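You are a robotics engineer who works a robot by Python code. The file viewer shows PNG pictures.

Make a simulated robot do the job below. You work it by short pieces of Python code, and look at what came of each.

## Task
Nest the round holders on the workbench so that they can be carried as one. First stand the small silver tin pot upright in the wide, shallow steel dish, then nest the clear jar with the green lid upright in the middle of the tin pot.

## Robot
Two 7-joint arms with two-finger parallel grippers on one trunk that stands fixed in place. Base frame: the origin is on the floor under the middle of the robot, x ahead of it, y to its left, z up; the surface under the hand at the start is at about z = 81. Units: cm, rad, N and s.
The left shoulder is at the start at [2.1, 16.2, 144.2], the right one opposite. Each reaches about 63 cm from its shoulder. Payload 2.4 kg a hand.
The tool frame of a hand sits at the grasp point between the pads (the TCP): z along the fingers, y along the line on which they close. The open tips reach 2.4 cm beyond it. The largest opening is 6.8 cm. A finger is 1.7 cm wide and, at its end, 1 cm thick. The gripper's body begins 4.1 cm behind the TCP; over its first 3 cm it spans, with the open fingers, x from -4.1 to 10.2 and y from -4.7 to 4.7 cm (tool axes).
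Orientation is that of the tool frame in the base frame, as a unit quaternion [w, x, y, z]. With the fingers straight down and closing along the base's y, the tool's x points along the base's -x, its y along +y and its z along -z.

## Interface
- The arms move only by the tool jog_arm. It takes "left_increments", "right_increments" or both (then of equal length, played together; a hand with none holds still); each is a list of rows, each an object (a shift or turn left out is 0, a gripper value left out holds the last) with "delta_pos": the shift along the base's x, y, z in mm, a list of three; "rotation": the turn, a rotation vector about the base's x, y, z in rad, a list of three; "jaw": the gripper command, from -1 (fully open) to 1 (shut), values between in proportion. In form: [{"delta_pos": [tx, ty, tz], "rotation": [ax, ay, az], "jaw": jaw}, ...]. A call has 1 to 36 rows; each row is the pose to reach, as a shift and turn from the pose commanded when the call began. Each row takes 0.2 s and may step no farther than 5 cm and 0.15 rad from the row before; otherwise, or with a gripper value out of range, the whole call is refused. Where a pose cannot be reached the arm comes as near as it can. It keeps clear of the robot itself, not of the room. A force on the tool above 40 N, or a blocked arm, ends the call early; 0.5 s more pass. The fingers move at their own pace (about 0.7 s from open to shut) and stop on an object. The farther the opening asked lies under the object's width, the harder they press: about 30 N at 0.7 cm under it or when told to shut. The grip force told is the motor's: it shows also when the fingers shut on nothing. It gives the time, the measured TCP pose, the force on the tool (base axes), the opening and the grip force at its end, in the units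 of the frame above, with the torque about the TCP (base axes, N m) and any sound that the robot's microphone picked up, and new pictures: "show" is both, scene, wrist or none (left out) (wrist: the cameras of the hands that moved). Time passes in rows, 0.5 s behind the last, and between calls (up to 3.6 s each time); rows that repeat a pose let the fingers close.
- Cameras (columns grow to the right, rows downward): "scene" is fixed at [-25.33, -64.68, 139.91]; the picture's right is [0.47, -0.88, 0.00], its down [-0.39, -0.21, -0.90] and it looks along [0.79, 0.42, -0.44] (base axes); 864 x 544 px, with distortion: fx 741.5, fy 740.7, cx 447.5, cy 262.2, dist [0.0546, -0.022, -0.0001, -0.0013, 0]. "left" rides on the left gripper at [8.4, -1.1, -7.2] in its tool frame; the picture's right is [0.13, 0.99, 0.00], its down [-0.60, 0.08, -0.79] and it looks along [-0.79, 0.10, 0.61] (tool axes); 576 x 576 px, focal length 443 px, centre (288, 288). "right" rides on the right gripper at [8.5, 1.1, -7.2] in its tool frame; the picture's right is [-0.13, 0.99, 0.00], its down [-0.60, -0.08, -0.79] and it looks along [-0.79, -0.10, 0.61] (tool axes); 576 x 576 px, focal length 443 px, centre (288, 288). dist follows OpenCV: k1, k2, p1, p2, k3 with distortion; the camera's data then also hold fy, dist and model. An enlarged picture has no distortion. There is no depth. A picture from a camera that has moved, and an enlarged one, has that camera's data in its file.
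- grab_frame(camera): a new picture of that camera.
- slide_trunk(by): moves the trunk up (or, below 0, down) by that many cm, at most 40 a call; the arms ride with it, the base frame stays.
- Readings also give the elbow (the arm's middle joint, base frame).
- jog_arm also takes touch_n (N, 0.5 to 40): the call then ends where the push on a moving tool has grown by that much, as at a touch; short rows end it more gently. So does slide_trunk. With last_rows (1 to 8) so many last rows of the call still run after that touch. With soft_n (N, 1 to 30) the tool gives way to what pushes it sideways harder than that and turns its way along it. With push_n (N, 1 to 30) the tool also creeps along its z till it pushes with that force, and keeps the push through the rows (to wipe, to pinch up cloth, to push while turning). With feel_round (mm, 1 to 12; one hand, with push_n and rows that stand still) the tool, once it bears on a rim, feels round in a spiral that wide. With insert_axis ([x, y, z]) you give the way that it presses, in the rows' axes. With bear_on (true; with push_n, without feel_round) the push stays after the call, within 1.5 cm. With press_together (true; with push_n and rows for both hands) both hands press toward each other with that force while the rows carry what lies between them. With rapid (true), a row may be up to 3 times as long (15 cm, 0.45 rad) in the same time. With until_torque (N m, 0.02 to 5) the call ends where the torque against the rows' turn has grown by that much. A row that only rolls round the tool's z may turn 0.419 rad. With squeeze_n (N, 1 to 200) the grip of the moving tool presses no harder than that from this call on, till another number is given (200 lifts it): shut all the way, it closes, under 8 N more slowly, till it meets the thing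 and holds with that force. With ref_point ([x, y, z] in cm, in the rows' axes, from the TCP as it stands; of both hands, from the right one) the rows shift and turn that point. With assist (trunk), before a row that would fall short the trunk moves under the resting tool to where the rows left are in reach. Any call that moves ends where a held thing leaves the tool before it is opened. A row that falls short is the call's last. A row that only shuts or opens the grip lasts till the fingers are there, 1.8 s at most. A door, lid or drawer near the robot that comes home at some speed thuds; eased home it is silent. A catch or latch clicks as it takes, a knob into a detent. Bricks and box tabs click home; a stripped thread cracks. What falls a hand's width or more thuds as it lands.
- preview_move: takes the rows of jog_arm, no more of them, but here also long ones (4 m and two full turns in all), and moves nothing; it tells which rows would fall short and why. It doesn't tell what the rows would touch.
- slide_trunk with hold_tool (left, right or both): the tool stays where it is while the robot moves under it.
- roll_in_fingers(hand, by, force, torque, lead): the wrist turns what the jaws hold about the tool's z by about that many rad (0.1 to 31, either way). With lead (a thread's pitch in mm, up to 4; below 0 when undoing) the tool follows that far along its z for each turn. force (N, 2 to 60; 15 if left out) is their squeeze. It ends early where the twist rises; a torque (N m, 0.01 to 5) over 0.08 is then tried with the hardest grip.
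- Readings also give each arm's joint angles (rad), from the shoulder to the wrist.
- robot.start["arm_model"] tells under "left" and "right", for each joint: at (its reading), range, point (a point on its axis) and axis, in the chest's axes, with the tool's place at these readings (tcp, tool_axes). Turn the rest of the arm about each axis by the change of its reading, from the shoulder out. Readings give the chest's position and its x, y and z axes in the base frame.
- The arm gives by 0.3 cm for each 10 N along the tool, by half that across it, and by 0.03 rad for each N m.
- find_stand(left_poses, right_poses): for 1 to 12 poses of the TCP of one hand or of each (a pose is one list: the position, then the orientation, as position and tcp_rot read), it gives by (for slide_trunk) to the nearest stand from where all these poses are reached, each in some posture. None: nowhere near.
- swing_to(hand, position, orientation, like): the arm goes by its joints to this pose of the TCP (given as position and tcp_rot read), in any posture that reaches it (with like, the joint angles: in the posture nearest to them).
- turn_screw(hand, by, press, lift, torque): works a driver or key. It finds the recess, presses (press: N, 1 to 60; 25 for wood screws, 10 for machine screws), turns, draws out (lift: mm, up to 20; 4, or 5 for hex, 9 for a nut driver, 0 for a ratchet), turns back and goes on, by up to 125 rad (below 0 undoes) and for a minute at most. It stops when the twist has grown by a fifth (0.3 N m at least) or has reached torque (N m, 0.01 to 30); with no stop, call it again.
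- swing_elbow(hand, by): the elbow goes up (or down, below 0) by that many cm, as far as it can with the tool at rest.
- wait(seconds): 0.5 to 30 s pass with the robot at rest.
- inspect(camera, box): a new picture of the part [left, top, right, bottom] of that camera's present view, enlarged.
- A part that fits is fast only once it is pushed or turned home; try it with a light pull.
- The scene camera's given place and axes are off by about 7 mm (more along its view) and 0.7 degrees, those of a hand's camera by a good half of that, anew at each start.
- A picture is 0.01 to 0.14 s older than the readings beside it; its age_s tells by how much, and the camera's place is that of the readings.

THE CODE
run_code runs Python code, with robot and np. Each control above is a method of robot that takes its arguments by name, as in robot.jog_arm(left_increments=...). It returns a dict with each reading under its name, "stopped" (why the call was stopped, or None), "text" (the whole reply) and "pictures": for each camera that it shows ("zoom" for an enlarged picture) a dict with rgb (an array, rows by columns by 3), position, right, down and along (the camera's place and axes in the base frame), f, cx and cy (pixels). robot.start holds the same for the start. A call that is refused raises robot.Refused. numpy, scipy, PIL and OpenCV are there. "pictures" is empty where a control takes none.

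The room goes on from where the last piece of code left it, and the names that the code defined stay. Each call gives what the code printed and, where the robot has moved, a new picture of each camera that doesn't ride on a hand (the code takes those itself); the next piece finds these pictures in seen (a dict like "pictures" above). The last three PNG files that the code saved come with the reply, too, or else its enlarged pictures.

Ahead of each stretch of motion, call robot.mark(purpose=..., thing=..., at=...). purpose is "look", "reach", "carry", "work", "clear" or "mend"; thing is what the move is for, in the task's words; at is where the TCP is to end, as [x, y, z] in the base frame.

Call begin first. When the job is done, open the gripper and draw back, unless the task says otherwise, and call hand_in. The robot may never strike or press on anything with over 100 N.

Request:
begin()

```text
The code runs in /workdir/runs/start0.
clock: 0.0
left_position: [22.7, -1.61, 109.65]
left_tcp_rot: [-0.001, 0.0, 1.0, 0.001]
left_wrist_force: [-0.1, -0.8, -0.2]
left_torque: [0.01, 0.0, -0.01]
left_opening: 6.79
left_gripper_force: 0.1
left_joint angles: [0.145, -0.012, -0.778, 1.836, 0.096, -1.941, 0.81]
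left_elbow: [7.32, 13.99, 120.75]
right_position: [22.79, -26.41, 117.28]
right_tcp_rot: [-0.002, -0.001, 1.0, 0.0]
right_wrist_force: [0.2, 0.2, 0.8]
right_torque: [0.0, -0.01, 0.01]
right_opening: 6.78
right_gripper_force: 0.0
right_joint angles: [0.255, 1.407, -0.653, 2.241, 1.189, -1.367, 0.782]
right_elbow: [5.43, -39.71, 139.37]
trunk travel left (down, up): [-65.5, 19.5]
chest position: [0.44, -0.28, 144.18]
chest axes: [[1.0, 0.0002, -0.0079], [-0.0002, 1.0, 0.0022], [0.0079, -0.0022, 1.0]]
at 0 s; pictures: scene
```

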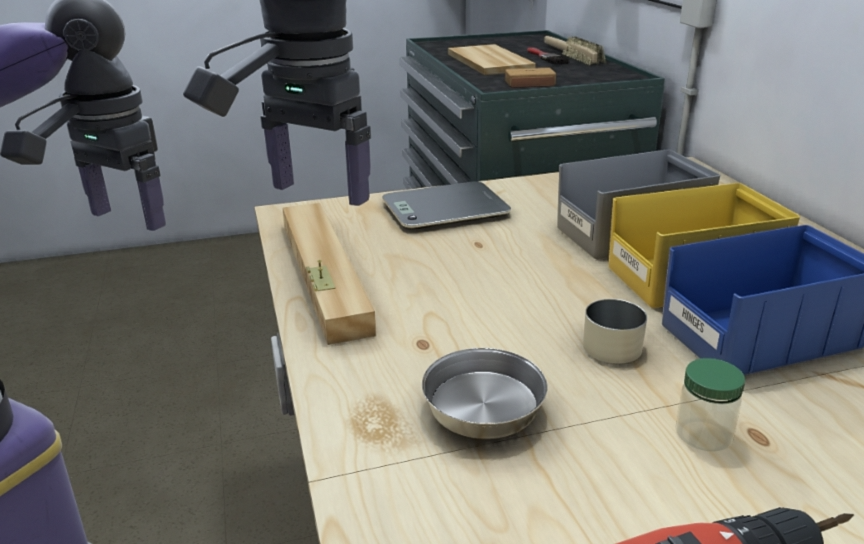

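```python
from PIL import Image
import cv2
print({k:(v if k not in('pictures','text') else '') for k,v in robot.start.items()})
sc=robot.start['pictures']['scene']
print({k:v for k,v in sc.items() if k!='rgb'})
z=robot.inspect(camera='scene',box=[400,270,780,470])
zp=z['pictures']['zoom']; print({k:v for k,v in zp.items() if k!='rgb'}, zp['rgb'].shape)
Image.fromarray(zp['rgb']).save('z.png')
r=robot.grab_frame(camera='right'); R0=r['pictures']['right']; Image.fromarray(R0['rgb']).save('r.png')
print({k:v for k,v in R0.items() if k!='rgb'})
l=robot.grab_frame(camera='left'); L0=l['pictures']['left']; Image.fromarray(L0['rgb']).save('l.png')
```

```text
{'stopped': None, 'text': '', 'clock': 0.0, 'left_position': [22.7, -1.61, 109.65], 'left_tcp_rot': [-0.001, 0.0, 1.0, 0.001], 'left_wrist_force': [-0.1, -0.8, -0.2], 'left_torque': [0.01, 0.0, -0.01], 'left_opening': 6.79, 'left_gripper_force': 0.1, 'left_joint angles': [0.145, -0.012, -0.778, 1.836, 0.096, -1.941, 0.81], 'left_elbow': [7.32, 13.99, 120.75], 'right_position': [22.79, -26.41, 117.28], 'right_tcp_rot': [-0.002, -0.001, 1.0, 0.0], 'right_wrist_force': [0.2, 0.2, 0.8], 'right_torque': [0.0, -0.01, 0.01], 'right_opening': 6.78, 'right_gripper_force': 0.0, 'right_joint angles': [0.255, 1.407, -0.653, 2.241, 1.189, -1.367, 0.782], 'right_elbow': [5.43, -39.71, 139.37], 'trunk travel left (down, up)': [-65.5, 19.5], 'chest position': [0.44, -0.28, 144.18], 'chest axes': [[1.0, 0.0002, -0.0079], [-0.0002, 1.0, 0.0022], [0.0079, -0.0022, 1.0]], 'pictures': '', 'arm_model': {'left': {'at': [0.14521, -0.01222, -0.77789, 1.83574, 0.09547, -1.94133, 0.80913], 'range': [[-1.15192, 2.96706], [-0.40143, 2.56563], [-2.56563, 2.56563], [0.03491, 2.51327], [-2.86234, 2.86234], [-2.00713, 2.00713], [-3.00197, 3.00197]], 'point':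 [[1.64, 10.42, 0.01], [1.64, 16.54, -0.01], [2.7, 16.43, -7.1], [7.0, 14.36, -23.36], [12.38, 9.08, -23.17], [21.99, -1.03, -17.62], [22.04, -1.04, -23.12]], 'axis': [[0.0, -1.0, 0.0022], [0.9891, 0.0003, 0.1472], [-0.1471, 0.0143, 0.989], [-0.6955, -0.7125, -0.0932], [-0.6403, 0.6733, -0.3697], [-0.7234, -0.6904, -0.0046], [-0.0089, 0.0028, 1.0]], 'slides': [False, False, False, False, False, False, False], 'tcp': [22.14, -1.07, -34.22], 'tool_axes': [[-1.0, -0.0003, -0.0089], [-0.0003, 1.0, -0.0028], [0.0089, -0.0028, -1.0]]}, 'right': {'at': [0.25517, 1.40656, -0.6531, 2.24065, 1.18909, -1.36677, 0.78173], 'range': [[-1.15192, 2.96706], [-0.40143, 2.56563], [-2.56563, 2.56563], [0.03491, 2.51327], [-2.86234, 2.86234], [-2.00713, 2.00713], [-3.00197, 3.00197]], 'point': [[1.64, -9.8, 0.05], [1.64, -15.91, 0.06], [1.94, -22.99, -1.05], [5.05, -39.26, -4.65], [11.55, -36.25, -7.0], [22.0, -25.89, -9.99], [22.05, -25.91, -15.48]], 'axis': [[0.0, -1.0, 0.0022], [-0.967, -0.0005, -0.2549], [0.0417, -0.9869, -0.156], [0.3879, -0.1279, 0.9128], [0.696, 0.6899, -0.1991], [0.7053, -0.7089, 0.009], [0.0089, -0.0039, -1.0]], 'slides': [False, False, False, False, False, False, False], 'tcp': [22.15, -25.96, -26.58], 'tool_axes': [[-1.0, -0.0012, -0.0089], [-0.0011, 1.0, -0.0039], [0.0089, -0.0039, -1.0]]}}}
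{'position': array([-25.33, -64.68, 139.91]), 'right': array([ 0.469 , -0.8832,  0.    ]), 'down': array([-0.39  , -0.2071, -0.8972]), 'along': array([ 0.7925,  0.4208, -0.4416]), 'f': 741.5, 'cx': 447.5, 'cy': 262.2, 'fy': 740.7, 'dist': array([ 0.0546, -0.022 , -0.0001, -0.0013,  0.    ]), 'model': 'radial', 'age_s': 0.106}
{'position': array([-25.33, -64.68, 139.91]), 'right': array([ 0.469 , -0.8832,  0.    ]), 'down': array([-0.39  , -0.2071, -0.8972]), 'along': array([ 0.7925,  0.4208, -0.4416]), 'f': 1698.2, 'cx': 108.6, 'cy': 25.8, 'age_s': 0.106} (544, 864, 3)
{'position': array([ 14.44, -25.46, 124.42]), 'right': array([0.1282, 0.9918, 0.001 ]), 'down': array([ 0.6064, -0.0792,  0.7912]), 'along': array([ 0.7848, -0.1008, -0.6115]), 'f': 443.0, 'cx': 288.0, 'cy': 288.0, 'age_s': 0.116}
at 0 s; pictures: z.png, r.png, l.png
```

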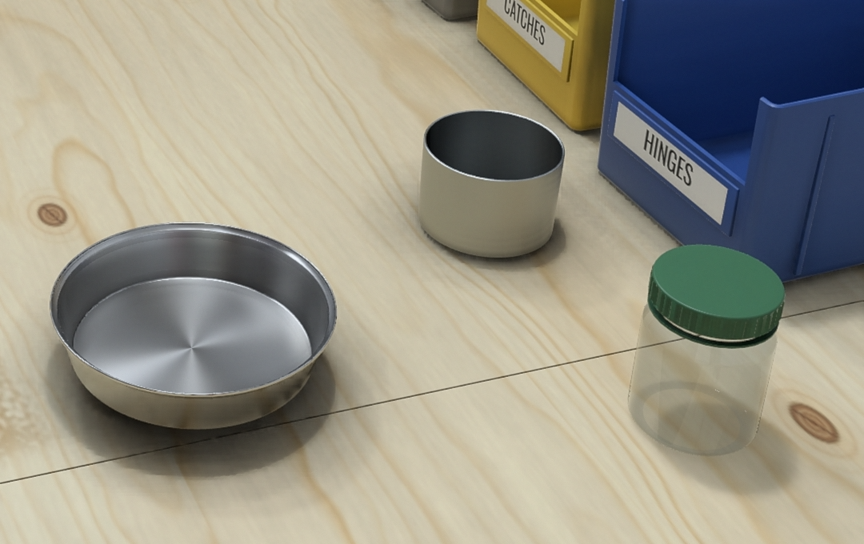

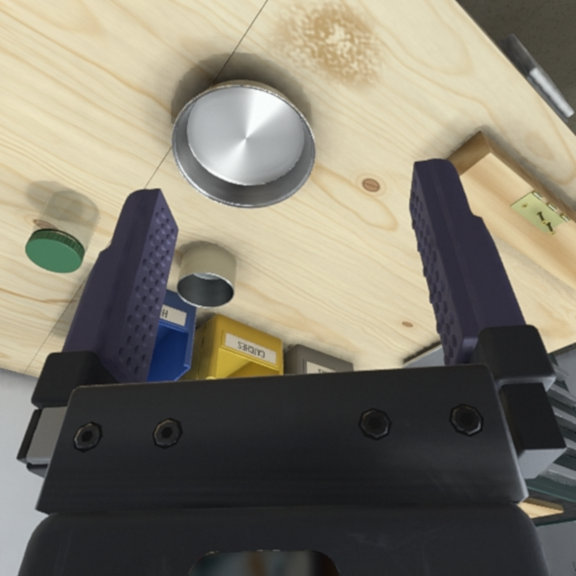

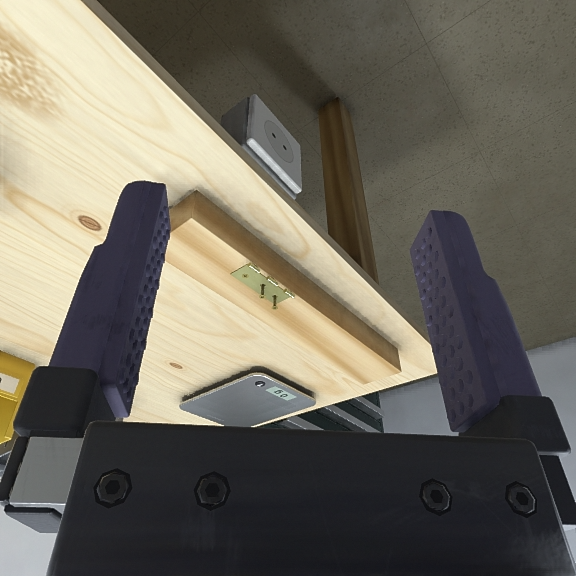

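```python
def zoom(cam,box,name=None):
    p=robot.inspect(camera=cam,box=box)['pictures']['zoom']
    if name: Image.fromarray(p['rgb']).save(name)
    return p
def ray(p,u,v):
    if 'dist' in p:
        K=np.array([[p['f'],0,p['cx']],[0,p.get('fy',p['f']),p['cy']],[0,0,1]])
        x,y=cv2.undistortPoints(np.array([[[u,v]]],float),K,np.array(p['dist']))[0,0]
    else:
        x=(u-p['cx'])/p['f']; y=(v-p['cy'])/p['f']
    d=np.array(p['along'])+x*np.array(p['right'])+y*np.array(p['down'])
    return np.array(p['position'],float),d/np.linalg.norm(d)
def onz(p,u,v,z):
    o,d=ray(p,u,v); return o+d*(z-o[2])/d[2]
def proj(p,P):
    P=np.atleast_2d(P)-np.array(p['position'])
    x=P@np.array(p['right']); y=P@np.array(p['down']); zz=P@np.array(p['along'])
    x=x/zz;y=y/zz
    if 'dist' in p:
        k1,k2,p1,p2,k3=p['dist']; r2=x*x+y*y; s=1+k1*r2+k2*r2*r2+k3*r2**3
        x,y=x*s+2*p1*x*y+p2*(r2+2*x*x), y*s+p1*(r2+2*y*y)+2*p2*x*y
    return np.stack([p['cx']+p['f']*x,p['cy']+p.get('fy',p['f'])*y],1)
def tri(*obs):
    A=np.zeros((3,3));b=np.zeros(3);rs=[]
    for p,u,v in obs:
        o,d=ray(p,u,v); M=np.eye(3)-np.outer(d,d); A+=M;b+=M@o; rs.append((o,M))
    X=np.linalg.solve(A,b); return X,[np.linalg.norm(M@(X-o)) for o,M in rs]
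Sp=zoom('scene',[545,285,689,375],'a.png')
Sj=zoom('scene',[630,350,798,456],'b.png')
Sd=zoom('scene',[400,340,570,447],'c.png')
```

```text
at 0 s; pictures: a.png, b.png, c.png
```

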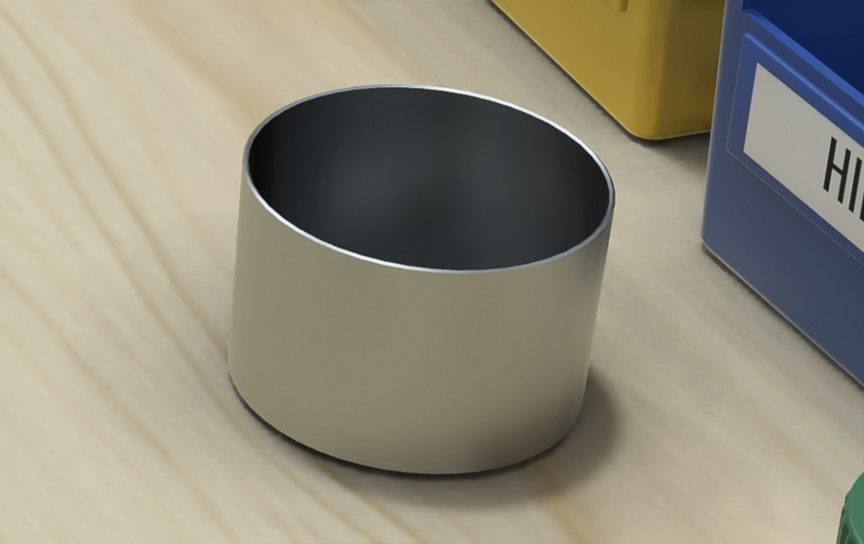

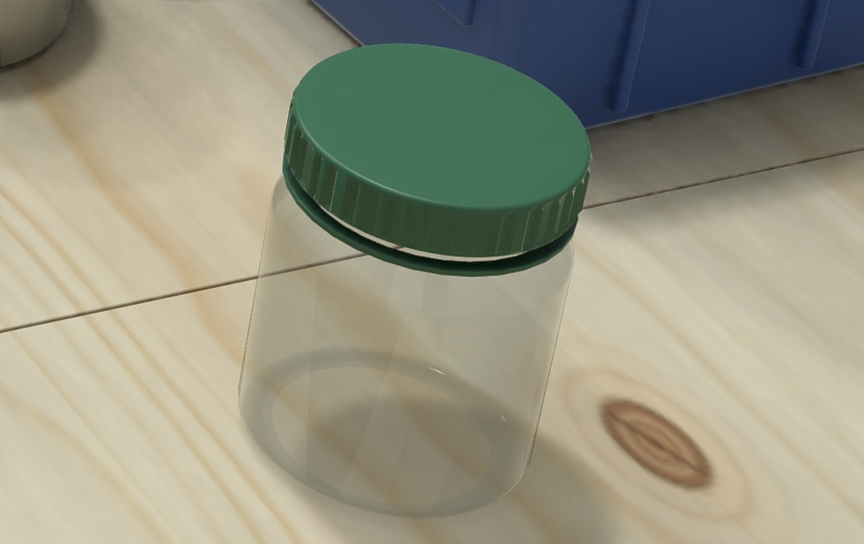

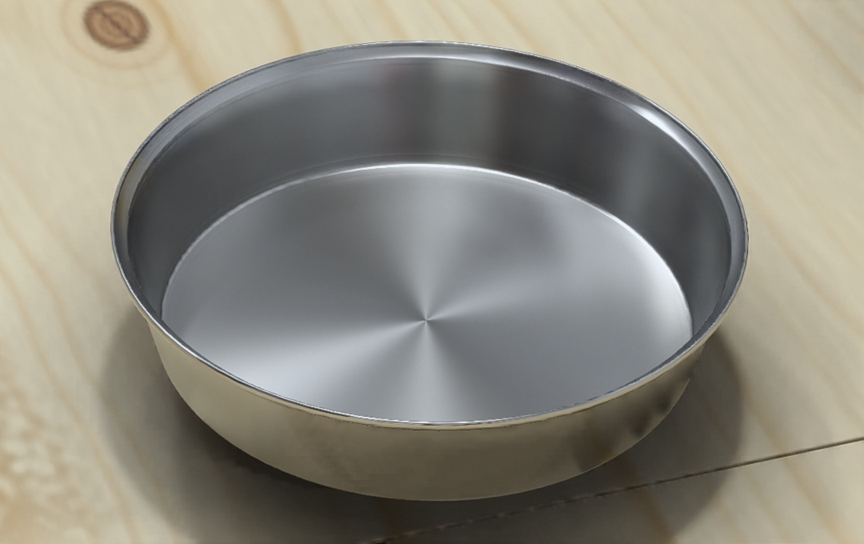

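```python
Rp=zoom('right',[158,225,254,321],'a.png')
Rj=zoom('right',[10,180,110,280],'b.png')
Rd=zoom('right',[160,60,330,230],'c.png')
print(Rp['rgb'].shape)
```

```text
(576, 576, 3)
at 0 s; pictures: a.png, b.png, c.png
```

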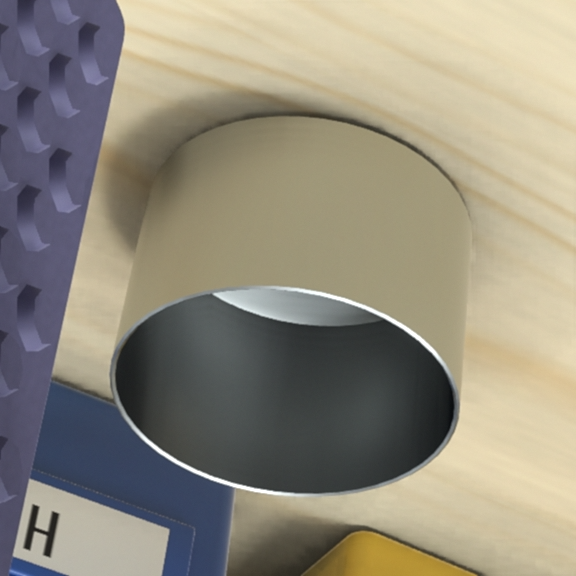

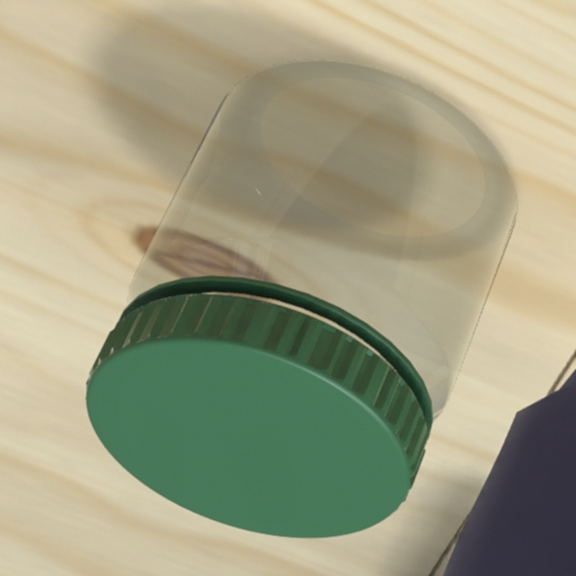

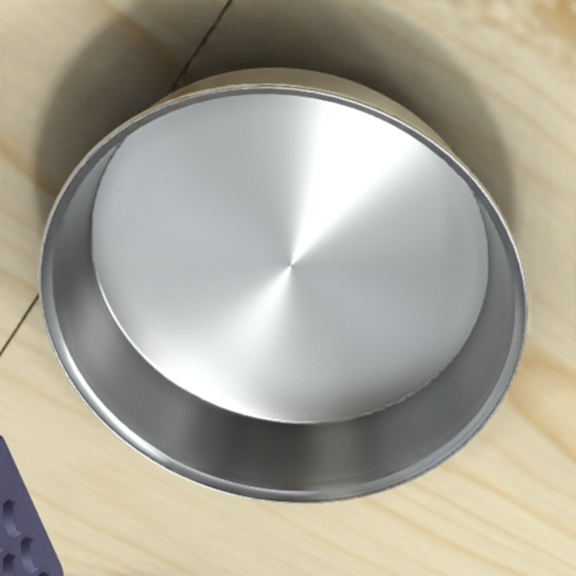

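```python
from scipy.optimize import least_squares
print('dish centre',tri((Sd,427,320),(Rd,291,265)))
print('knot1',tri((sc,422.5,344.5),(R0,371,185)), tri((sc,422.5,344.5),(L0,89,222)),tri((R0,371,185),(L0,89,222)))
print('knot2',tri((sc,478.5,245),(R0,407,324)), tri((R0,407,324),(L0,176,365)))
print('knot3',tri((Sj,657,442),(Rj,200,255)))
def circ(p,pts,z):
    Q=np.array([onz(p,u,v,z)[:2] for u,v in pts])
    f=lambda c:np.linalg.norm(Q-c[:2],axis=1)-c[2]
    s=least_squares(f,[*Q.mean(0),3]); return np.round(s.x,2),round(float(np.std(s.fun)),3)
def circ3(obs,z0):
    def f(c):
        return np.concatenate([[np.linalg.norm(onz(p,u,v,c[2])[:2]-c[:2])-c[3] for u,v in pts] for p,pts in obs])
    c0=circ(*obs[0],z0)[0]
    s=least_squares(f,[c0[0],c0[1],z0,c0[2]]); return np.round(s.x,2),round(float(np.std(s.fun)),3)
pS=[(243,165),(262,122),(320,93),(400,85),(480,95),(560,127),(604,166),(615,197),(600,234),(540,264),(460,273),(380,264),(300,235),(258,200)]
pR=[(111,372),(128,330),(180,298),(250,286),(330,294),(400,323),(445,368),(459,410),(440,455),(380,487),(310,495),(230,486),(160,456),(122,415)]
jS=[(293,100),(312,66),(360,46),(410,43),(480,58),(545,88),(583,125),(591,152),(575,186),(530,204),(470,208),(400,194),(340,166),(303,130)]
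jR=[(87,398),(105,362),(150,342),(210,338),(280,354),(350,392),(397,440),(409,478),(395,512),(350,534),(290,537),(220,522),(150,487),(102,440)]
dS=[(111,225),(130,163),(200,95),(300,55),(420,41),(540,56),(650,100),(720,163),(748,240),(725,315),(650,378),(550,416),(440,428),(320,413),(220,375),(140,305)]
dR=[(40,275),(58,200),(115,130),(190,94),(270,85),(360,101),(440,146),(500,215),(527,305),(505,390),(440,463),(320,502),(220,490),(130,445),(65,370)]
for n,a,b,z in [('pot',(Sp,pS),(Rp,pR),86),('jar',(Sj,jS),(Rj,jR),89),('dish',(Sd,dS),(Rd,dR),85)]:
    c=circ3([a,b],z); print(n,c)
    for zz in (c[0][2]-1,c[0][2],c[0][2]+1): print('   ',zz,circ(*a,zz),circ(*b,zz))
pSb=[(229,370),(245,405),(300,443),(380,469),(450,474),(520,464),(565,440)]
pRb=[(170,158),(215,127),(290,115),(360,126),(420,155),(460,195)]
jSb=[(239,410),(260,447),(320,492),(380,512),(440,517),(490,506),(522,480)]
jRb=[(228,92),(260,70),(320,61),(390,74),(450,104),(498,148),(517,195)]
for zz in (80.5,81,81.5,82):
    print(zz,circ(Sp,pSb,zz),circ(Rp,pRb,zz),circ(Sj,jSb,zz),circ(Rj,jRb,zz))
```

```text
dish centre (array([ 41.27277192, -33.66574712,  84.1151212 ]), [np.float64(0.7955664472436133), np.float64(0.795566447243627)])
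knot1 (array([ 49.04078673, -20.59902156,  84.24313782]), [np.float64(0.7814266158969183), np.float64(0.7814266158969356)]) (array([ 50.82621948, -19.79309855,  82.59646737]), [np.float64(0.911880238527504), np.float64(0.9118802385275347)]) (array([ 50.59263675, -19.8519836 ,  81.47639258]), [np.float64(0.07149521318386809), np.float64(0.07149521318386594)])
knot2 (array([ 80.31668227, -13.92657269,  84.39761284]), [np.float64(1.3052174660099356), np.float64(1.3052174660099567)]) (array([ 83.44526063, -12.7701315 ,  81.18729613]), [np.float64(0.19749399545932889), np.float64(0.1974939954593052)])
knot3 (array([ 52.65938648, -63.812323  ,  81.87311309]), [np.float64(1.197455010992549), np.float64(1.1974550109925794)])
pot (array([ 60.92, -43.11,  89.09,   4.24]), 1.356)
    88.09 (array([ 64.24, -43.5 ,   4.24]), 0.043) (array([ 60.3, -42.6,   3.9]), 0.034)
    89.09 (array([ 62.51, -43.9 ,   4.16]), 0.042) (array([ 59.04, -42.12,   3.8 ]), 0.033)
    90.09 (array([ 60.79, -44.31,   4.08]), 0.042) (array([ 57.78, -41.65,   3.69]), 0.032)
jar (array([ 50.09, -57.68,  90.79,   3.36]), 1.249)
    89.79 (array([ 53.19, -58.33,   3.25]), 0.028) (array([ 49.41, -57.61,   3.03]), 0.025)
    90.79 (array([ 51.62, -58.45,   3.18]), 0.028) (array([ 48.4 , -56.68,   2.94]), 0.024)
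    91.79 (array([ 50.06, -58.58,   3.12]), 0.027) (array([ 47.39, -55.76,   2.85]), 0.023)
dish (array([ 40.85, -33.62,  87.62,   7.36]), 0.747)
    86.62 (array([ 42.88, -33.57,   7.74]), 0.089) (array([ 40.64, -33.24,   7.14]), 0.027)
    87.62 (array([ 41.6 , -34.15,   7.59]), 0.087) (array([ 39.95, -33.03,   6.95]), 0.026)
    88.62 (array([ 40.32, -34.73,   7.45]), 0.086) (array([ 39.25, -32.83,   6.76]), 0.025)
80.5 (array([ 67.67, -42.72,   4.3 ]), 0.021) (array([ 63.02, -43.58,   3.98]), 0.018) (array([ 54.1 , -58.26,   3.36]), 0.016) (array([ 50.41, -58.5 ,   3.23]), 0.014)
81 (array([ 66.89, -42.91,   4.26]), 0.021) (array([ 62.47, -43.37,   3.94]), 0.018) (array([ 53.43, -58.32,   3.33]), 0.016) (array([ 50.  , -58.12,   3.19]), 0.013)
81.5 (array([ 66.11, -43.09,   4.23]), 0.021) (array([ 61.92, -43.16,   3.89]), 0.018) (array([ 52.76, -58.37,   3.3 ]), 0.016) (array([ 49.59, -57.74,   3.15]), 0.013)
82 (array([ 65.33, -43.28,   4.19]), 0.021) (array([ 61.37, -42.96,   3.85]), 0.017) (array([ 52.09, -58.43,   3.27]), 0.016) (array([ 49.18, -57.37,   3.12]), 0.013)
at 0 s; pictures: none, as the robot has not moved
```

```python
from scipy.spatial.transform import Rotation as Rot
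def q2R(q): return Rot.from_quat([q[1],q[2],q[3],q[0]])
def R2q(R):
    x,y,z,w=R.as_quat(); return [float(w),float(x),float(y),float(z)]
DOWN=q2R([0,0,1,0])
def ori(yaw,pitch=0):
    # pitch>0: fingers lean forward (along the yawed +x)
    return Rot.from_euler('z',np.radians(yaw))*Rot.from_euler('y',-np.radians(pitch))*DOWN
pot=np.array([62.3,-43.3]);jar=np.array([49.8,-58.0]);dish=np.array([42.6,-33.9])
for yaw in (-90,-60,-30,0,30,60):
    R=ori(yaw); y=R.apply([0,1,0])[:2]
    for s in (1,-1):
        ps=[[*(pot+s*3.9*y),86.5,*R2q(R)],[*(pot+s*3.9*y),94,*R2q(R)],[*(dish+s*3.9*y),86.5,*R2q(R)]]
        r=robot.find_stand(right_poses=[[float(a) for a in p] for p in ps])
        print(yaw,s,r['text'][:200])
    r=robot.find_stand(right_poses=[[*jar.tolist(),90,*R2q(R)],[*jar.tolist(),99,*R2q(R)],[*dish.tolist(),99,*R2q(R)],[*dish.tolist(),90,*R2q(R)]])
    print(' jar',yaw,r['text'][:200])
```

```text
-90 1 by: None
-90 -1 by: None
 jar -90 by: None
-60 1 by: None
-60 -1 by: None
 jar -60 by: None
-30 1 by: None
-30 -1 by: None
 jar -30 by: None
0 1 by: None
0 -1 by: None
 jar 0 by: None
30 1 by: None
30 -1 by: None
 jar 30 by: None
60 1 by: None
60 -1 by: None
 jar 60 by: None
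at 0 s; pictures: scene
```

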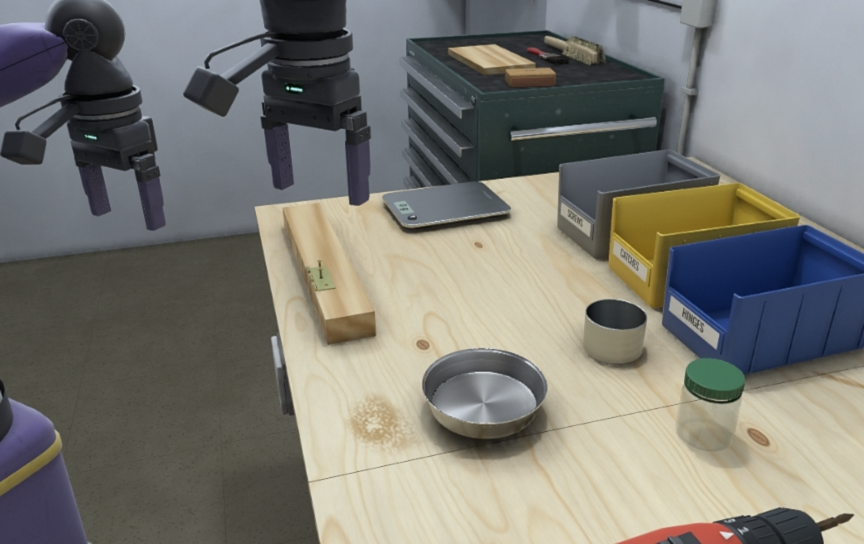

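```python
def fs(ps):
    r=robot.find_stand(right_poses=[[float(a) for a in p] for p in ps]); return r.get('by')
r=robot.find_stand(right_poses=[[42.6,-33.9,87,0,0,1,0]]); print(r)
for pitch in (10,20,30,40,50,60,75,90):
    out=[]
    for nm,p,yaw,z in (('pot',pot,-25,86),('jar',jar,-41,89),('dishp',dish,-25,86),('dishj',dish,-25,89)):
        R=ori(yaw,pitch); out.append((nm,fs([[*p,z,*R2q(R)]])))
    print(pitch,out)
for x in (40,44,48,52,56,60):
    print(x,fs([[x,-16,87,0,0,1,0]]))
```

```text
{'stopped': None, 'text': 'by: -50.0', 'by': -50.0, 'pictures': {}}
10 [('pot', None), ('jar', None), ('dishp', -50.0), ('dishj', -40.0)]
20 [('pot', None), ('jar', None), ('dishp', -40.0), ('dishj', -40.0)]
30 [('pot', None), ('jar', None), ('dishp', -30.0), ('dishj', -30.0)]
40 [('pot', None), ('jar', None), ('dishp', -30.0), ('dishj', -30.0)]
50 [('pot', None), ('jar', None), ('dishp', -30.0), ('dishj', -30.0)]
60 [('pot', None), ('jar', None), ('dishp', -30.0), ('dishj', -30.0)]
75 [('pot', -60.0), ('jar', -60.0), ('dishp', -30.0), ('dishj', -30.0)]
90 [('pot', -60.0), ('jar', -60.0), ('dishp', -40.0), ('dishj', -30.0)]
40 -30.0
44 -50.0
48 -50.0
52 None
56 None
60 None
at 0 s; pictures: scene
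```

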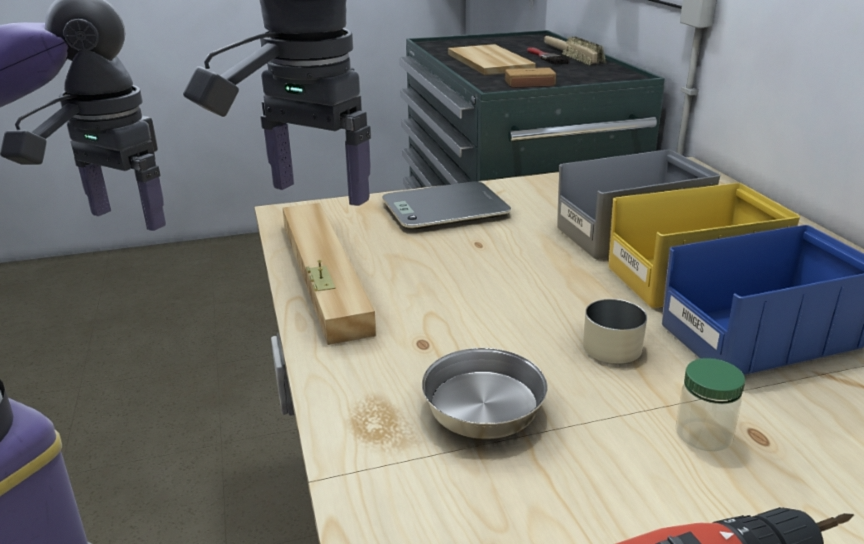

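```python
np.set_printoptions(suppress=True,precision=2,linewidth=160)
print('edge L',[onz(L0,u,v,81.3) for u,v in [(80,0),(200,125),(330,262),(437,373)]])
print('edge R',[onz(R0,u,v,81.3) for u,v in [(456,0),(575,135)]])
print('edge S',[onz(sc,u,v,81.3) for u,v in [(255,207),(290,390),(319,543)]])
print('blue',[onz(sc,u,v,81.3) for u,v in [(661,326),(722,372),(864,352)]])
print('drill',[onz(sc,u,v,85) for u,v in [(620,543),(720,525),(853,516)]])
print('plank',[onz(sc,u,v,81.3) for u,v in [(327,344),(376,335)]])
import time
t=time.time()
for pitch in (0,20,30,40,50,60,70,80):
    yaw=-25;row=[]
    for d in range(46,74,2):
        p=np.array([2.1,-16.2])+d*np.array([np.cos(np.radians(yaw)),np.sin(np.radians(yaw))])
        b=fs([[*p,87,*R2q(ori(yaw,pitch))]]); row.append((d,b))
        if b is None: break
    print(pitch,row)
print(time.time()-t)
```

```text
edge L [array([ 28.38, -15.73,  81.3 ]), array([37.29, -7.5 , 81.3 ]), array([54.08,  7.8 , 81.3 ]), array([80.89, 32.56, 81.3 ])]
edge R [array([ 31.27, -12.94,  81.3 ]), array([46.55,  2.3 , 81.3 ])]
edge S [array([84.1 , 39.14, 81.3 ]), array([36.3 , -8.41, 81.3 ]), array([ 17.24, -27.46,  81.3 ])]
blue [array([ 75.66, -47.77,  81.3 ]), array([ 67.39, -57.99,  81.3 ]), array([ 82.07, -74.68,  81.3 ])]
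drill [array([ 27.86, -54.87,  85.  ]), array([ 34.66, -62.72,  85.  ]), array([ 42.1 , -73.86,  85.  ])]
plank [array([47.71, -6.  , 81.3 ]), array([ 53.13, -10.96,  81.3 ])]
0 [(46, -50.0), (48, None)]
20 [(46, -40.0), (48, -50.0), (50, -50.0), (52, -50.0), (54, None)]
30 [(46, -40.0), (48, -40.0), (50, -50.0), (52, -50.0), (54, -50.0), (56, -50.0), (58, None)]
40 [(46, -30.0), (48, -40.0), (50, -40.0), (52, -50.0), (54, -50.0), (56, -50.0), (58, -50.0), (60, None)]
50 [(46, -30.0), (48, -30.0), (50, -40.0), (52, -40.0), (54, -50.0), (56, -50.0), (58, -50.0), (60, -50.0), (62, None)]
60 [(46, -30.0), (48, -30.0), (50, -40.0), (52, -40.0), (54, -50.0), (56, -50.0), (58, -50.0), (60, -50.0), (62, -60.0), (64, None)]
70 [(46, -30.0), (48, -30.0), (50, -40.0), (52, -40.0), (54, -40.0), (56, -50.0), (58, -60.0), (60, -60.0), (62, -60.0), (64, -60.0), (66, None)]
80 [(46, -30.0), (48, -40.0), (50, -40.0), (52, -40.0), (54, -40.0), (56, -50.0), (58, -50.0), (60, -60.0), (62, -60.0), (64, -60.0), (66, -60.0), (68, None)]
7.2376933097839355
at 0 s; pictures: scene
```

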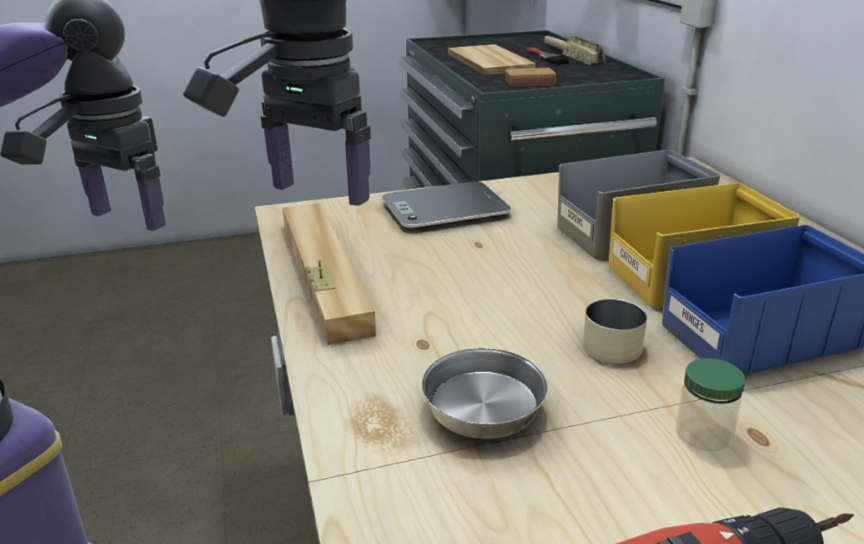

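```python
def maxx(z,lim,pitch=90):
    lo,hi=40,100
    q=R2q(ori(0,pitch))
    ok=lambda x:(lambda b:b is not None and b>=lim-0.1)(fs([[x,-16.2,z,*q]]))
    if not ok(lo): return None
    for _ in range(8):
        m=(lo+hi)/2
        if ok(m): lo=m
        else: hi=m
    return round(lo-16.6,1),fs([[lo,-16.2,z,*q]])
for z in (144,134,124,114,109,104,99,94,89,84,79,74,69,60):
    print(z,maxx(z,-70))
```

```text
144 (45.9, 0.0)
134 (46.4, -10.0)
124 (46.8, -20.0)
114 (48.2, -40.0)
109 (49.2, -40.0)
104 (50.1, -50.0)
99 (51.1, -50.0)
94 (52.5, -60.0)
89 (53.4, -60.0)
84 (53.6, -60.0)
79 (53.4, -60.0)
74 (52.7, -60.0)
69 (51.3, -60.0)
60 (46.8, -60.0)
at 0 s; pictures: scene
```

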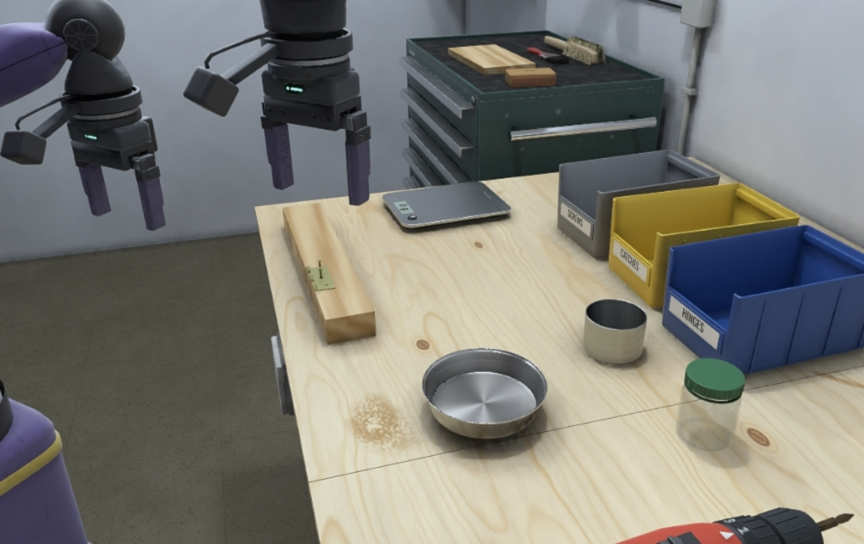

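```python
AM=robot.start['arm_model']
def fk(q,hand='right'):
    m=AM[hand]; R=np.eye(3); t=np.zeros(3); pts=[]
    for i in range(7):
        p=np.array(m['point'][i]); a=np.array(m['axis'][i]); a=a/np.linalg.norm(a)
        pts.append(R@p+t)
        Ri=Rot.from_rotvec(a*(q[i]-m['at'][i])).as_matrix()
        t=R@(p-Ri@p)+t; R=R@Ri
    return R@np.array(m['tcp'])+t, R@np.array(m['tool_axes']).T, np.array(pts)
for q4 in (0.035,0.1,0.2,0.3,0.4,0.5,0.6,0.8):
    p,R,pts=fk([0,0,0,q4,0,0,0]); print(q4,np.linalg.norm(pts[5]-pts[1]),np.linalg.norm(p-pts[1]))
print(fk([0]*7))
# preview at the present trunk height: how far does jog_arm really reach?
p0=np.array(robot.start['right_position']); R0r=q2R(robot.start['right_tcp_rot'])
for x in (60,61,62,63,64,65):
    Rt=ori(0,90)
    r=robot.preview_move(right_increments=[{'delta_pos':((np.array([x,-16.2,144])-p0)*10).tolist(),'rotation':(Rt*R0r.inv()).as_rotvec().tolist()}])
    print(x,r['text'])
print(r)
```

```text
0.035 46.08906732316043 62.67785569662135
0.1 46.209106763257765 62.78338864660877
0.2 46.298605538428774 62.82335574344074
0.3 46.27256178200349 62.714900385649266
0.4 46.13104089419892 62.45833843481573
0.5 45.874398269641134 62.054418337499
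0.6 45.50327845546889 61.5043220348126
0.8 44.42162139173136 59.972506557336416
(array([  1.8 , -16.05, -62.53]), array([[-1.,  0.,  0.],
       [ 0.,  1., -0.],
       [-0., -0., -1.]]), array([[  1.64,  -9.8 ,   0.05],
       [  1.64, -15.91,   0.06],
       [  1.66, -15.93,  -7.11],
       [  4.32, -15.97, -23.85],
       [  1.72, -15.98, -30.93],
       [  1.76, -16.01, -45.94],
       [  1.77, -16.02, -51.43]]))
60 every row is in reach
61 every row is in reach
62 every row is in reach
63 every row is in reach
64 every row is in reach
65 every row is in reach
{'stopped': None, 'text': 'every row is in reach', 'every row is in reach': '', 'pictures': {}}
at 0 s; pictures: scene
```

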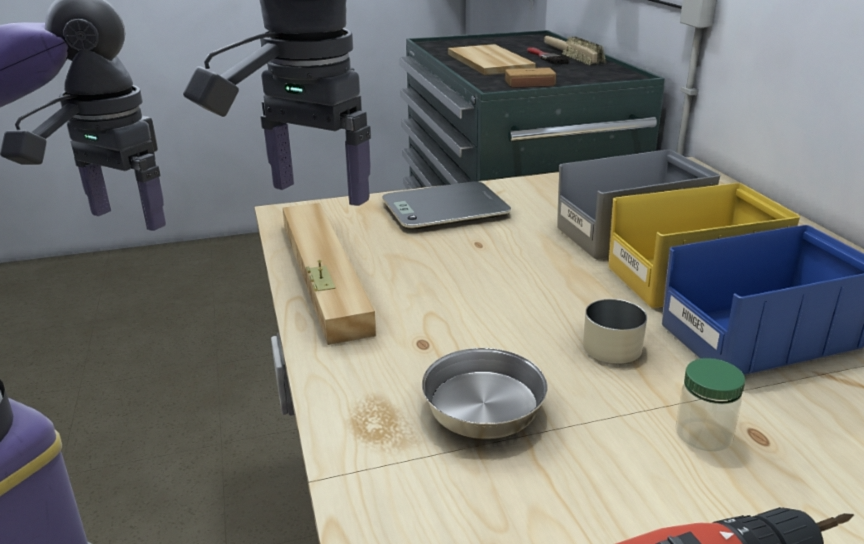

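```python
FLIP=Rot.from_euler('z',np.pi)
def oriT(yaw,pitch): return ori(yaw,pitch)*FLIP   # camera on top
rng=np.array(AM['right']['range'])
def ik(P,R,cp,cR,q0,ez=None):
    Pl=cR.T@(np.array(P)-cp); Rl=cR.T@R.as_matrix()
    def f(q):
        p,Rm,pts=fk(q)
        e=[*(p-Pl),*(20*Rot.from_matrix(Rm@Rl.T).as_rotvec()),*(0.01*(q-q0))]
        if ez is not None: e.append(0.1*((cR@pts[3]+cp)[2]-ez))
        return e
    s=least_squares(f,np.clip(q0,rng[:,0]+1e-3,rng[:,1]-1e-3),bounds=(rng[:,0],rng[:,1]))
    p,Rm,pts=fk(s.x); return s.x,round(float(np.linalg.norm(s.fun[:6])),2),cR@pts[3]+cp
q0=np.array(robot.start['right_joint angles'])
cp0=np.array(robot.start['chest position']); cR0=np.array(robot.start['chest axes']).T
def path1(n,P1,yaw1,pitch1):
    out=[]
    for i in range(1,n+1):
        s=i/n; s=0.5*s+0.5*(3*s*s-2*s**3)
        R=ori(yaw1,pitch1*s)*Rot.from_euler('z',np.radians(yaw1+s*(-180-yaw1)))
        out.append((p0+(np.array(P1)-p0)*s,R))
    return out
pp=path1(27,[49,-35,120],-15,60)
q=q0
for P,R in pp[2::3]:
    q,e,el=ik(P,R,cp0,cR0,q); print(P,q,e,el)
print((pp[-1][1]*oriT(-15,60).inv()).magnitude(), max((b[1]*a[1].inv()).magnitude() for a,b in zip(pp,pp[1:])), (pp[0][1]*R0r.inv()).magnitude())
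rows1=[{'delta_pos':((P-p0)*10).tolist(),'rotation':(R*R0r.inv()).as_rotvec().tolist()} for P,R in pp]
print(robot.preview_move(right_increments=rows1)['text'])
cR=Rot.from_euler('y',0.25).as_matrix(); cp=np.array([6.4,-0.28,92.5])
for nm,P,R in (('pre',[49,-35,98],oriT(-15,60)),('pot',[62.4,-39.4,87.3],oriT(-15,60)),('dish',[42.6,-30,87.5],oriT(-15,60)),('dish2',[40,-31,87.5],oriT(15,60)),('jar',[49.2,-57.4,89.3],oriT(-42,62))):
    for ez in (86,92,98):
        print(nm,ez,*ik(P,R,cp,cR,q,ez))
```

```text
[ 24.7  -27.03 117.48] [ 0.29  1.38 -0.66  2.18  1.14 -1.35  0.54] 0.0 [  5.84 -39.36 138.88]
[ 27.36 -27.91 117.75] [ 0.34  1.35 -0.67  2.13  1.06 -1.31  0.23] 0.0 [  6.27 -39.18 138.43]
[ 30.56 -28.96 118.09] [ 0.4   1.31 -0.7   2.06  0.96 -1.25 -0.14] 0.0 [  6.89 -38.9  137.85]
[ 34.08 -30.11 118.45] [ 0.47  1.27 -0.75  1.97  0.85 -1.16 -0.54] 0.0 [  7.73 -38.51 137.19]
[ 37.71 -31.3  118.83] [ 0.55  1.22 -0.82  1.86  0.72 -1.05 -0.93] 0.0 [  8.81 -37.99 136.53]
[ 41.23 -32.45 119.19] [ 0.63  1.16 -0.9   1.73  0.6  -0.92 -1.3 ] 0.0 [ 10.1  -37.32 135.93]
[ 44.43 -33.5  119.53] [ 0.72  1.1  -0.98  1.58  0.47 -0.78 -1.59] 0.0 [ 11.54 -36.52 135.45]
[ 47.09 -34.38 119.8 ] [ 0.79  1.04 -1.05  1.44  0.35 -0.66 -1.81] 0.0 [ 12.97 -35.62 135.08]
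[ 49. -35. 120.] [ 0.84  0.98 -1.1   1.31  0.24 -0.56 -1.94] 0.0 [ 14.14 -34.78 134.8 ]
2.5172027167143304e-16 0.14181378031757205 0.0624819676278319
every row is in reach
pre 86 [ 1.35  0.66  0.04  1.71  0.44 -1.79 -3.  ] 0.0 [ 26.02 -30.91  86.01]
pre 92 [ 1.62  1.16 -0.69  1.71  0.92 -1.43 -2.56] 0.0 [ 19.24 -37.47  92.  ]
pre 98 [ 2.55  1.26 -1.88  1.71  1.15 -1.12 -2.38] 0.0 [ 15.69 -38.23  98.  ]
pot 86 [ 1.62  0.7  -0.74  0.71  0.79 -0.84 -3.  ] 0.14 [ 27.48 -30.2   90.29]
pot 92 [ 1.75  0.75 -1.14  0.69  1.04 -0.74 -2.92] 0.0 [ 27.12 -30.81  92.  ]
pot 98 [ 2.21  0.65 -2.57  0.69  2.19 -0.35 -2.96] 0.0 [ 27.25 -29.52  97.71]
dish 86 [ 0.61  1.25 -0.03  2.32  0.7  -1.42 -2.22] 0.0 [ 13.21 -38.86  86.  ]
dish 92 [ 1.21  1.52 -0.77  2.32  0.75 -1.22 -1.99] 0.0 [ 11.61 -39.98  92.  ]
dish 98 [ 2.96  1.5  -2.57  2.31  0.76 -1.16 -1.9 ] 0.08 [ 11.36 -39.93  94.2 ]
dish2 86 [ 2.77  1.88 -2.18  2.17  1.41 -0.94 -3.  ] 0.13 [  6.26 -39.66  87.15]
dish2 92 [ 1.94  1.81 -1.51  2.17  1.51 -0.69 -2.98] 0.0 [  4.87 -40.05  92.  ]
dish2 98 [ 1.06  1.93 -0.83  2.17  1.65 -0.4  -2.99] 0.0 [  4.46 -39.26  98.  ]
jar 86 [ 1.35  0.92 -0.05  0.88  0.34 -1.02 -3.  ] 0.04 [ 22.18 -35.19  88.01]
jar 92 [ 1.68  1.19 -1.04  0.87  0.83 -0.83 -2.66] 0.0 [ 19.15 -37.52  92.  ]
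jar 98 [ 2.49  1.1  -2.57  0.87  1.4  -0.51 -2.4 ] 0.0 [ 18.85 -36.87  97.96]
at 0 s; pictures: scene
```

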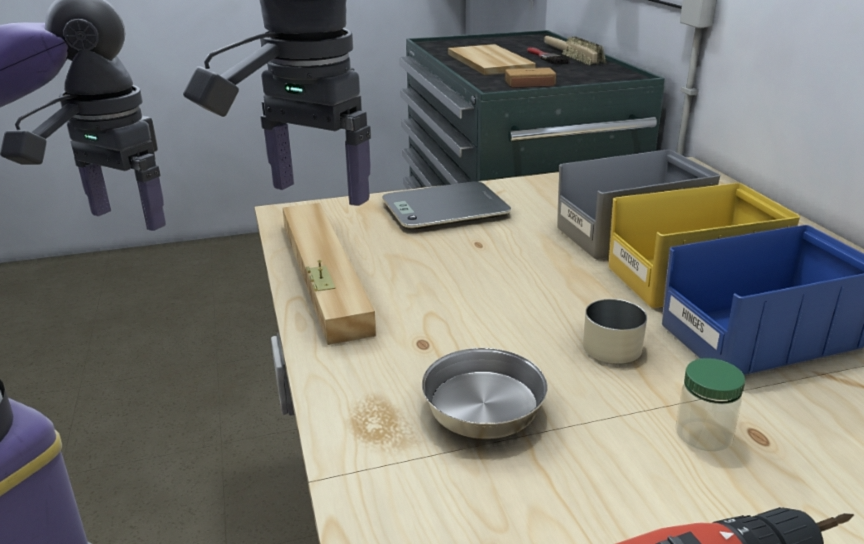

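```python
for yaw in (-30,-40):
    R=oriT(yaw,60); y=R.apply([0,1,0]); print(yaw,y)
    for nm,P in (('pre',[50,-42,98]),('pot',np.array([*pot,87.3])+3.7*y),('potup',np.array([*(pot+[-2,1]),93.3])+3.7*y),('dish',np.array([*dish,87.5])+3.7*y)):
        for ez in (86,92):
            print(nm,ez,*ik(P,R,cp,cR,q,ez))
pp=path1(25,[49,-42,122],-38,60)
q=q0
for P,R in pp[3::3]:
    q,e,el=ik(P,R,cp0,cR0,q); print(P,q,e,el)
print(max((b[1]*a[1].inv()).magnitude() for a,b in zip(pp,pp[1:])))
rows1=[{'delta_pos':((P-p0)*10).tolist(),'rotation':(R*R0r.inv()).as_rotvec().tolist()} for P,R in pp]
print(robot.preview_move(right_increments=rows1)['text'])
print('socket',onz(L0,255,97,78),onz(L0,300,190,78))
```

```text
-30 [-0.5  -0.87  0.  ]
pre 86 [ 1.43  0.68  0.04  1.47  0.21 -1.66 -3.  ] 0.02 [ 26.21 -31.22  87.48]
pre 92 [ 1.64  1.09 -0.66  1.47  0.7  -1.45 -2.58] 0.0 [ 20.62 -36.68  92.  ]
pot 86 [ 1.67  0.61 -0.36  0.45  0.34 -0.8  -3.  ] 0.29 [ 28.26 -29.18  91.58]
pot 92 [ 1.74  0.61 -0.54  0.33  0.47 -0.75 -3.  ] 0.09 [ 28.47 -28.82  92.9 ]
potup 86 [ 1.66  0.64 -0.24  0.74  0.26 -1.1  -3.  ] 0.14 [ 27.74 -29.95  91.66]
potup 92 [ 1.68  0.64 -0.27  0.71  0.27 -1.09 -3.  ] 0.0 [ 27.75 -29.94  92.04]
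dish 86 [ 2.97  1.7  -2.48  2.24  0.69 -1.34 -2.02] 0.08 [  9.29 -40.12  90.  ]
dish 92 [ 2.22  1.64 -1.78  2.24  0.71 -1.28 -1.94] 0.0 [  8.96 -40.23  92.01]
-40 [-0.64 -0.77  0.  ]
pre 86 [ 1.46  0.52  0.11  1.46 -0.12 -1.68 -3.  ] 0.02 [ 28.27 -28.23  87.32]
pre 92 [ 1.66  1.01 -0.68  1.45  0.53 -1.56 -2.45] 0.0 [ 22.19 -35.63  92.  ]
pot 86 [ 1.62  0.46  0.1   0.53 -0.26 -0.89 -2.87] 0.17 [ 29.42 -27.04  90.46]
pot 92 [ 1.71  0.62 -0.71  0.46  0.34 -0.86 -2.62] 0.0 [ 28.54 -28.74  92.  ]
potup 86 [ 1.63  0.46  0.09  0.79 -0.22 -1.16 -2.94] 0.11 [ 29.44 -27.05  90.78]
potup 92 [ 1.69  0.66 -0.48  0.77  0.21 -1.16 -2.7 ] 0.0 [ 27.75 -29.95  92.  ]
dish 86 [ 0.57  1.25  0.02  2.27  0.51 -1.69 -2.03] 0.0 [ 12.85 -38.94  86.  ]
dish 92 [ 0.99  1.53 -0.56  2.27  0.64 -1.53 -1.78] 0.0 [ 11.23 -40.04  92.  ]
[ 25.79 -28.19 117.82] [ 0.33  1.36 -0.66  2.15  1.1  -1.39  0.45] 0.0 [  6.18 -39.23 138.6 ]
[ 28.97 -30.08 118.39] [ 0.41  1.32 -0.69  2.07  0.99 -1.39  0.11] 0.0 [  6.96 -38.92 137.98]
[ 32.64 -32.27 119.05] [ 0.51  1.27 -0.74  1.96  0.86 -1.36 -0.28] 0.0 [  8.04 -38.47 137.33]
[ 36.55 -34.59 119.76] [ 0.61  1.21 -0.81  1.83  0.71 -1.29 -0.69] 0.0 [  9.41 -37.87 136.74]
[ 40.41 -36.89 120.45] [ 0.71  1.14 -0.9   1.67  0.57 -1.18 -1.07] 0.0 [ 11.01 -37.09 136.28]
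[ 43.95 -39.   121.09] [ 0.81  1.07 -0.99  1.48  0.43 -1.05 -1.39] 0.0 [ 12.79 -36.11 135.97]
[ 46.91 -40.75 121.62] [ 0.9   0.99 -1.07  1.29  0.32 -0.92 -1.63] 0.0 [ 14.59 -34.96 135.8 ]
[ 49. -42. 122.] [ 0.97  0.92 -1.13  1.12  0.23 -0.81 -1.78] 0.0 [ 16.12 -33.81 135.73]
0.13447020370476034
every row is in reach
socket [35.9  -2.84 78.  ] [46.17  2.93 78.  ]
at 0 s; pictures: scene
```

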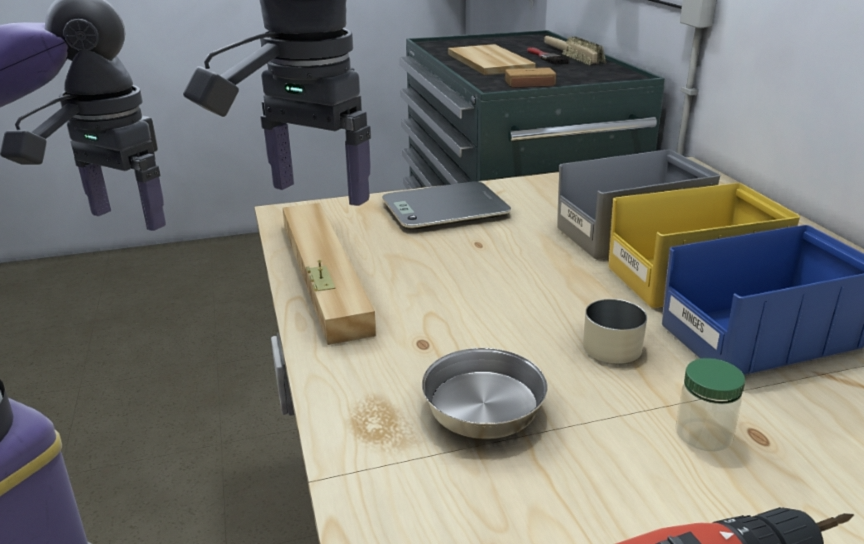

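```python
def st(r):
    for k in ('stopped','clock','right_position','right_tcp_rot','right_wrist_force','right_torque','right_opening','right_gripper_force','right_joint angles','right_elbow','left_position','left_wrist_force','left_elbow','chest position','chest axes','trunk travel left (down, up)'):
        if k in r: print(k,r[k])
    ex=[k for k in r if k not in robot.start]
    for k in ex: print('*',k,r[k])
robot.mark(purpose='reach',thing='small silver tin pot',at=[49,-42,122])
r=robot.jog_arm(right_increments=rows1,show='wrist'); st(r)
R1=r['pictures']['right']; r1=r; Image.fromarray(R1['rgb']).save('r.png')
```

```text
stopped None
clock 6.2
right_position [48.73, -42.0, 122.24]
right_tcp_rot [0.161, 0.821, -0.283, 0.469]
right_wrist_force [0.7, 0.2, -0.1]
right_torque [-0.02, 0.0, -0.03]
right_opening 6.78
right_gripper_force 0.0
right_joint angles [0.913, 0.951, -1.059, 1.204, 0.222, -0.86, -1.803]
right_elbow [15.26, -34.49, 135.36]
left_position [22.7, -1.64, 109.64]
left_wrist_force [0.2, 0.9, 0.1]
left_elbow [7.33, 14.21, 120.78]
chest position [0.74, -0.34, 144.23]
chest axes [[1.0, 0.0, -0.0089], [0.0, 1.0, 0.0023], [0.0089, -0.0023, 1.0]]
trunk travel left (down, up) [-65.5, 19.5]
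* right joints allow a turn about the tool's z of [6.283, -1.92]
at 6 s; pictures: scene, r.png
```

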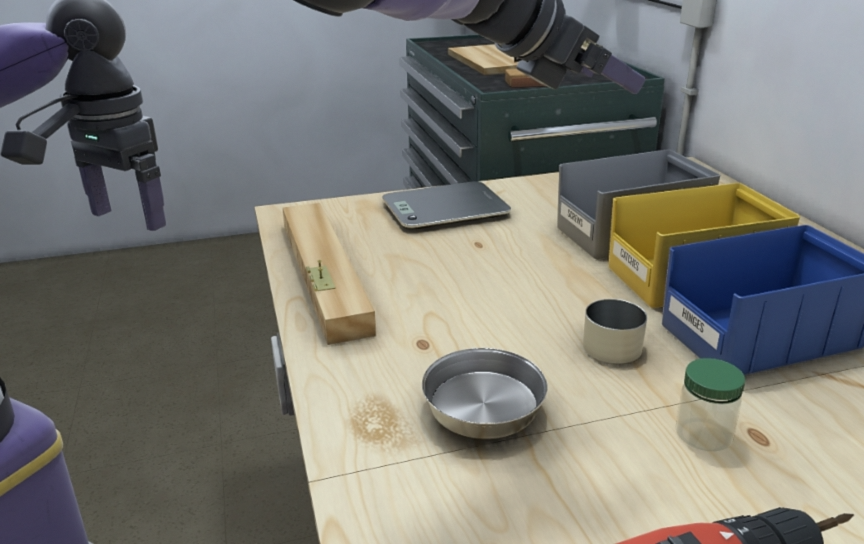

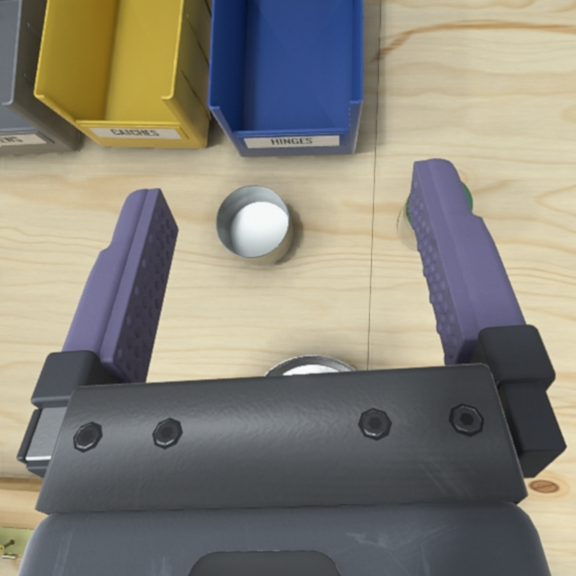

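```python
R1p=zoom('right',[207,175,303,271],'a.png')
R1d=zoom('right',[260,310,360,410],'b.png')
S1g=zoom('scene',[500,0,680,113],'c.png')
print(tri((R0,371,185),(R1,544,486)))
```

```text
(array([ 31.71, -33.94, 106.43]), [np.float64(11.028204181796049), np.float64(11.028204181796053)])
at 6 s; pictures: a.png, b.png, c.png
```

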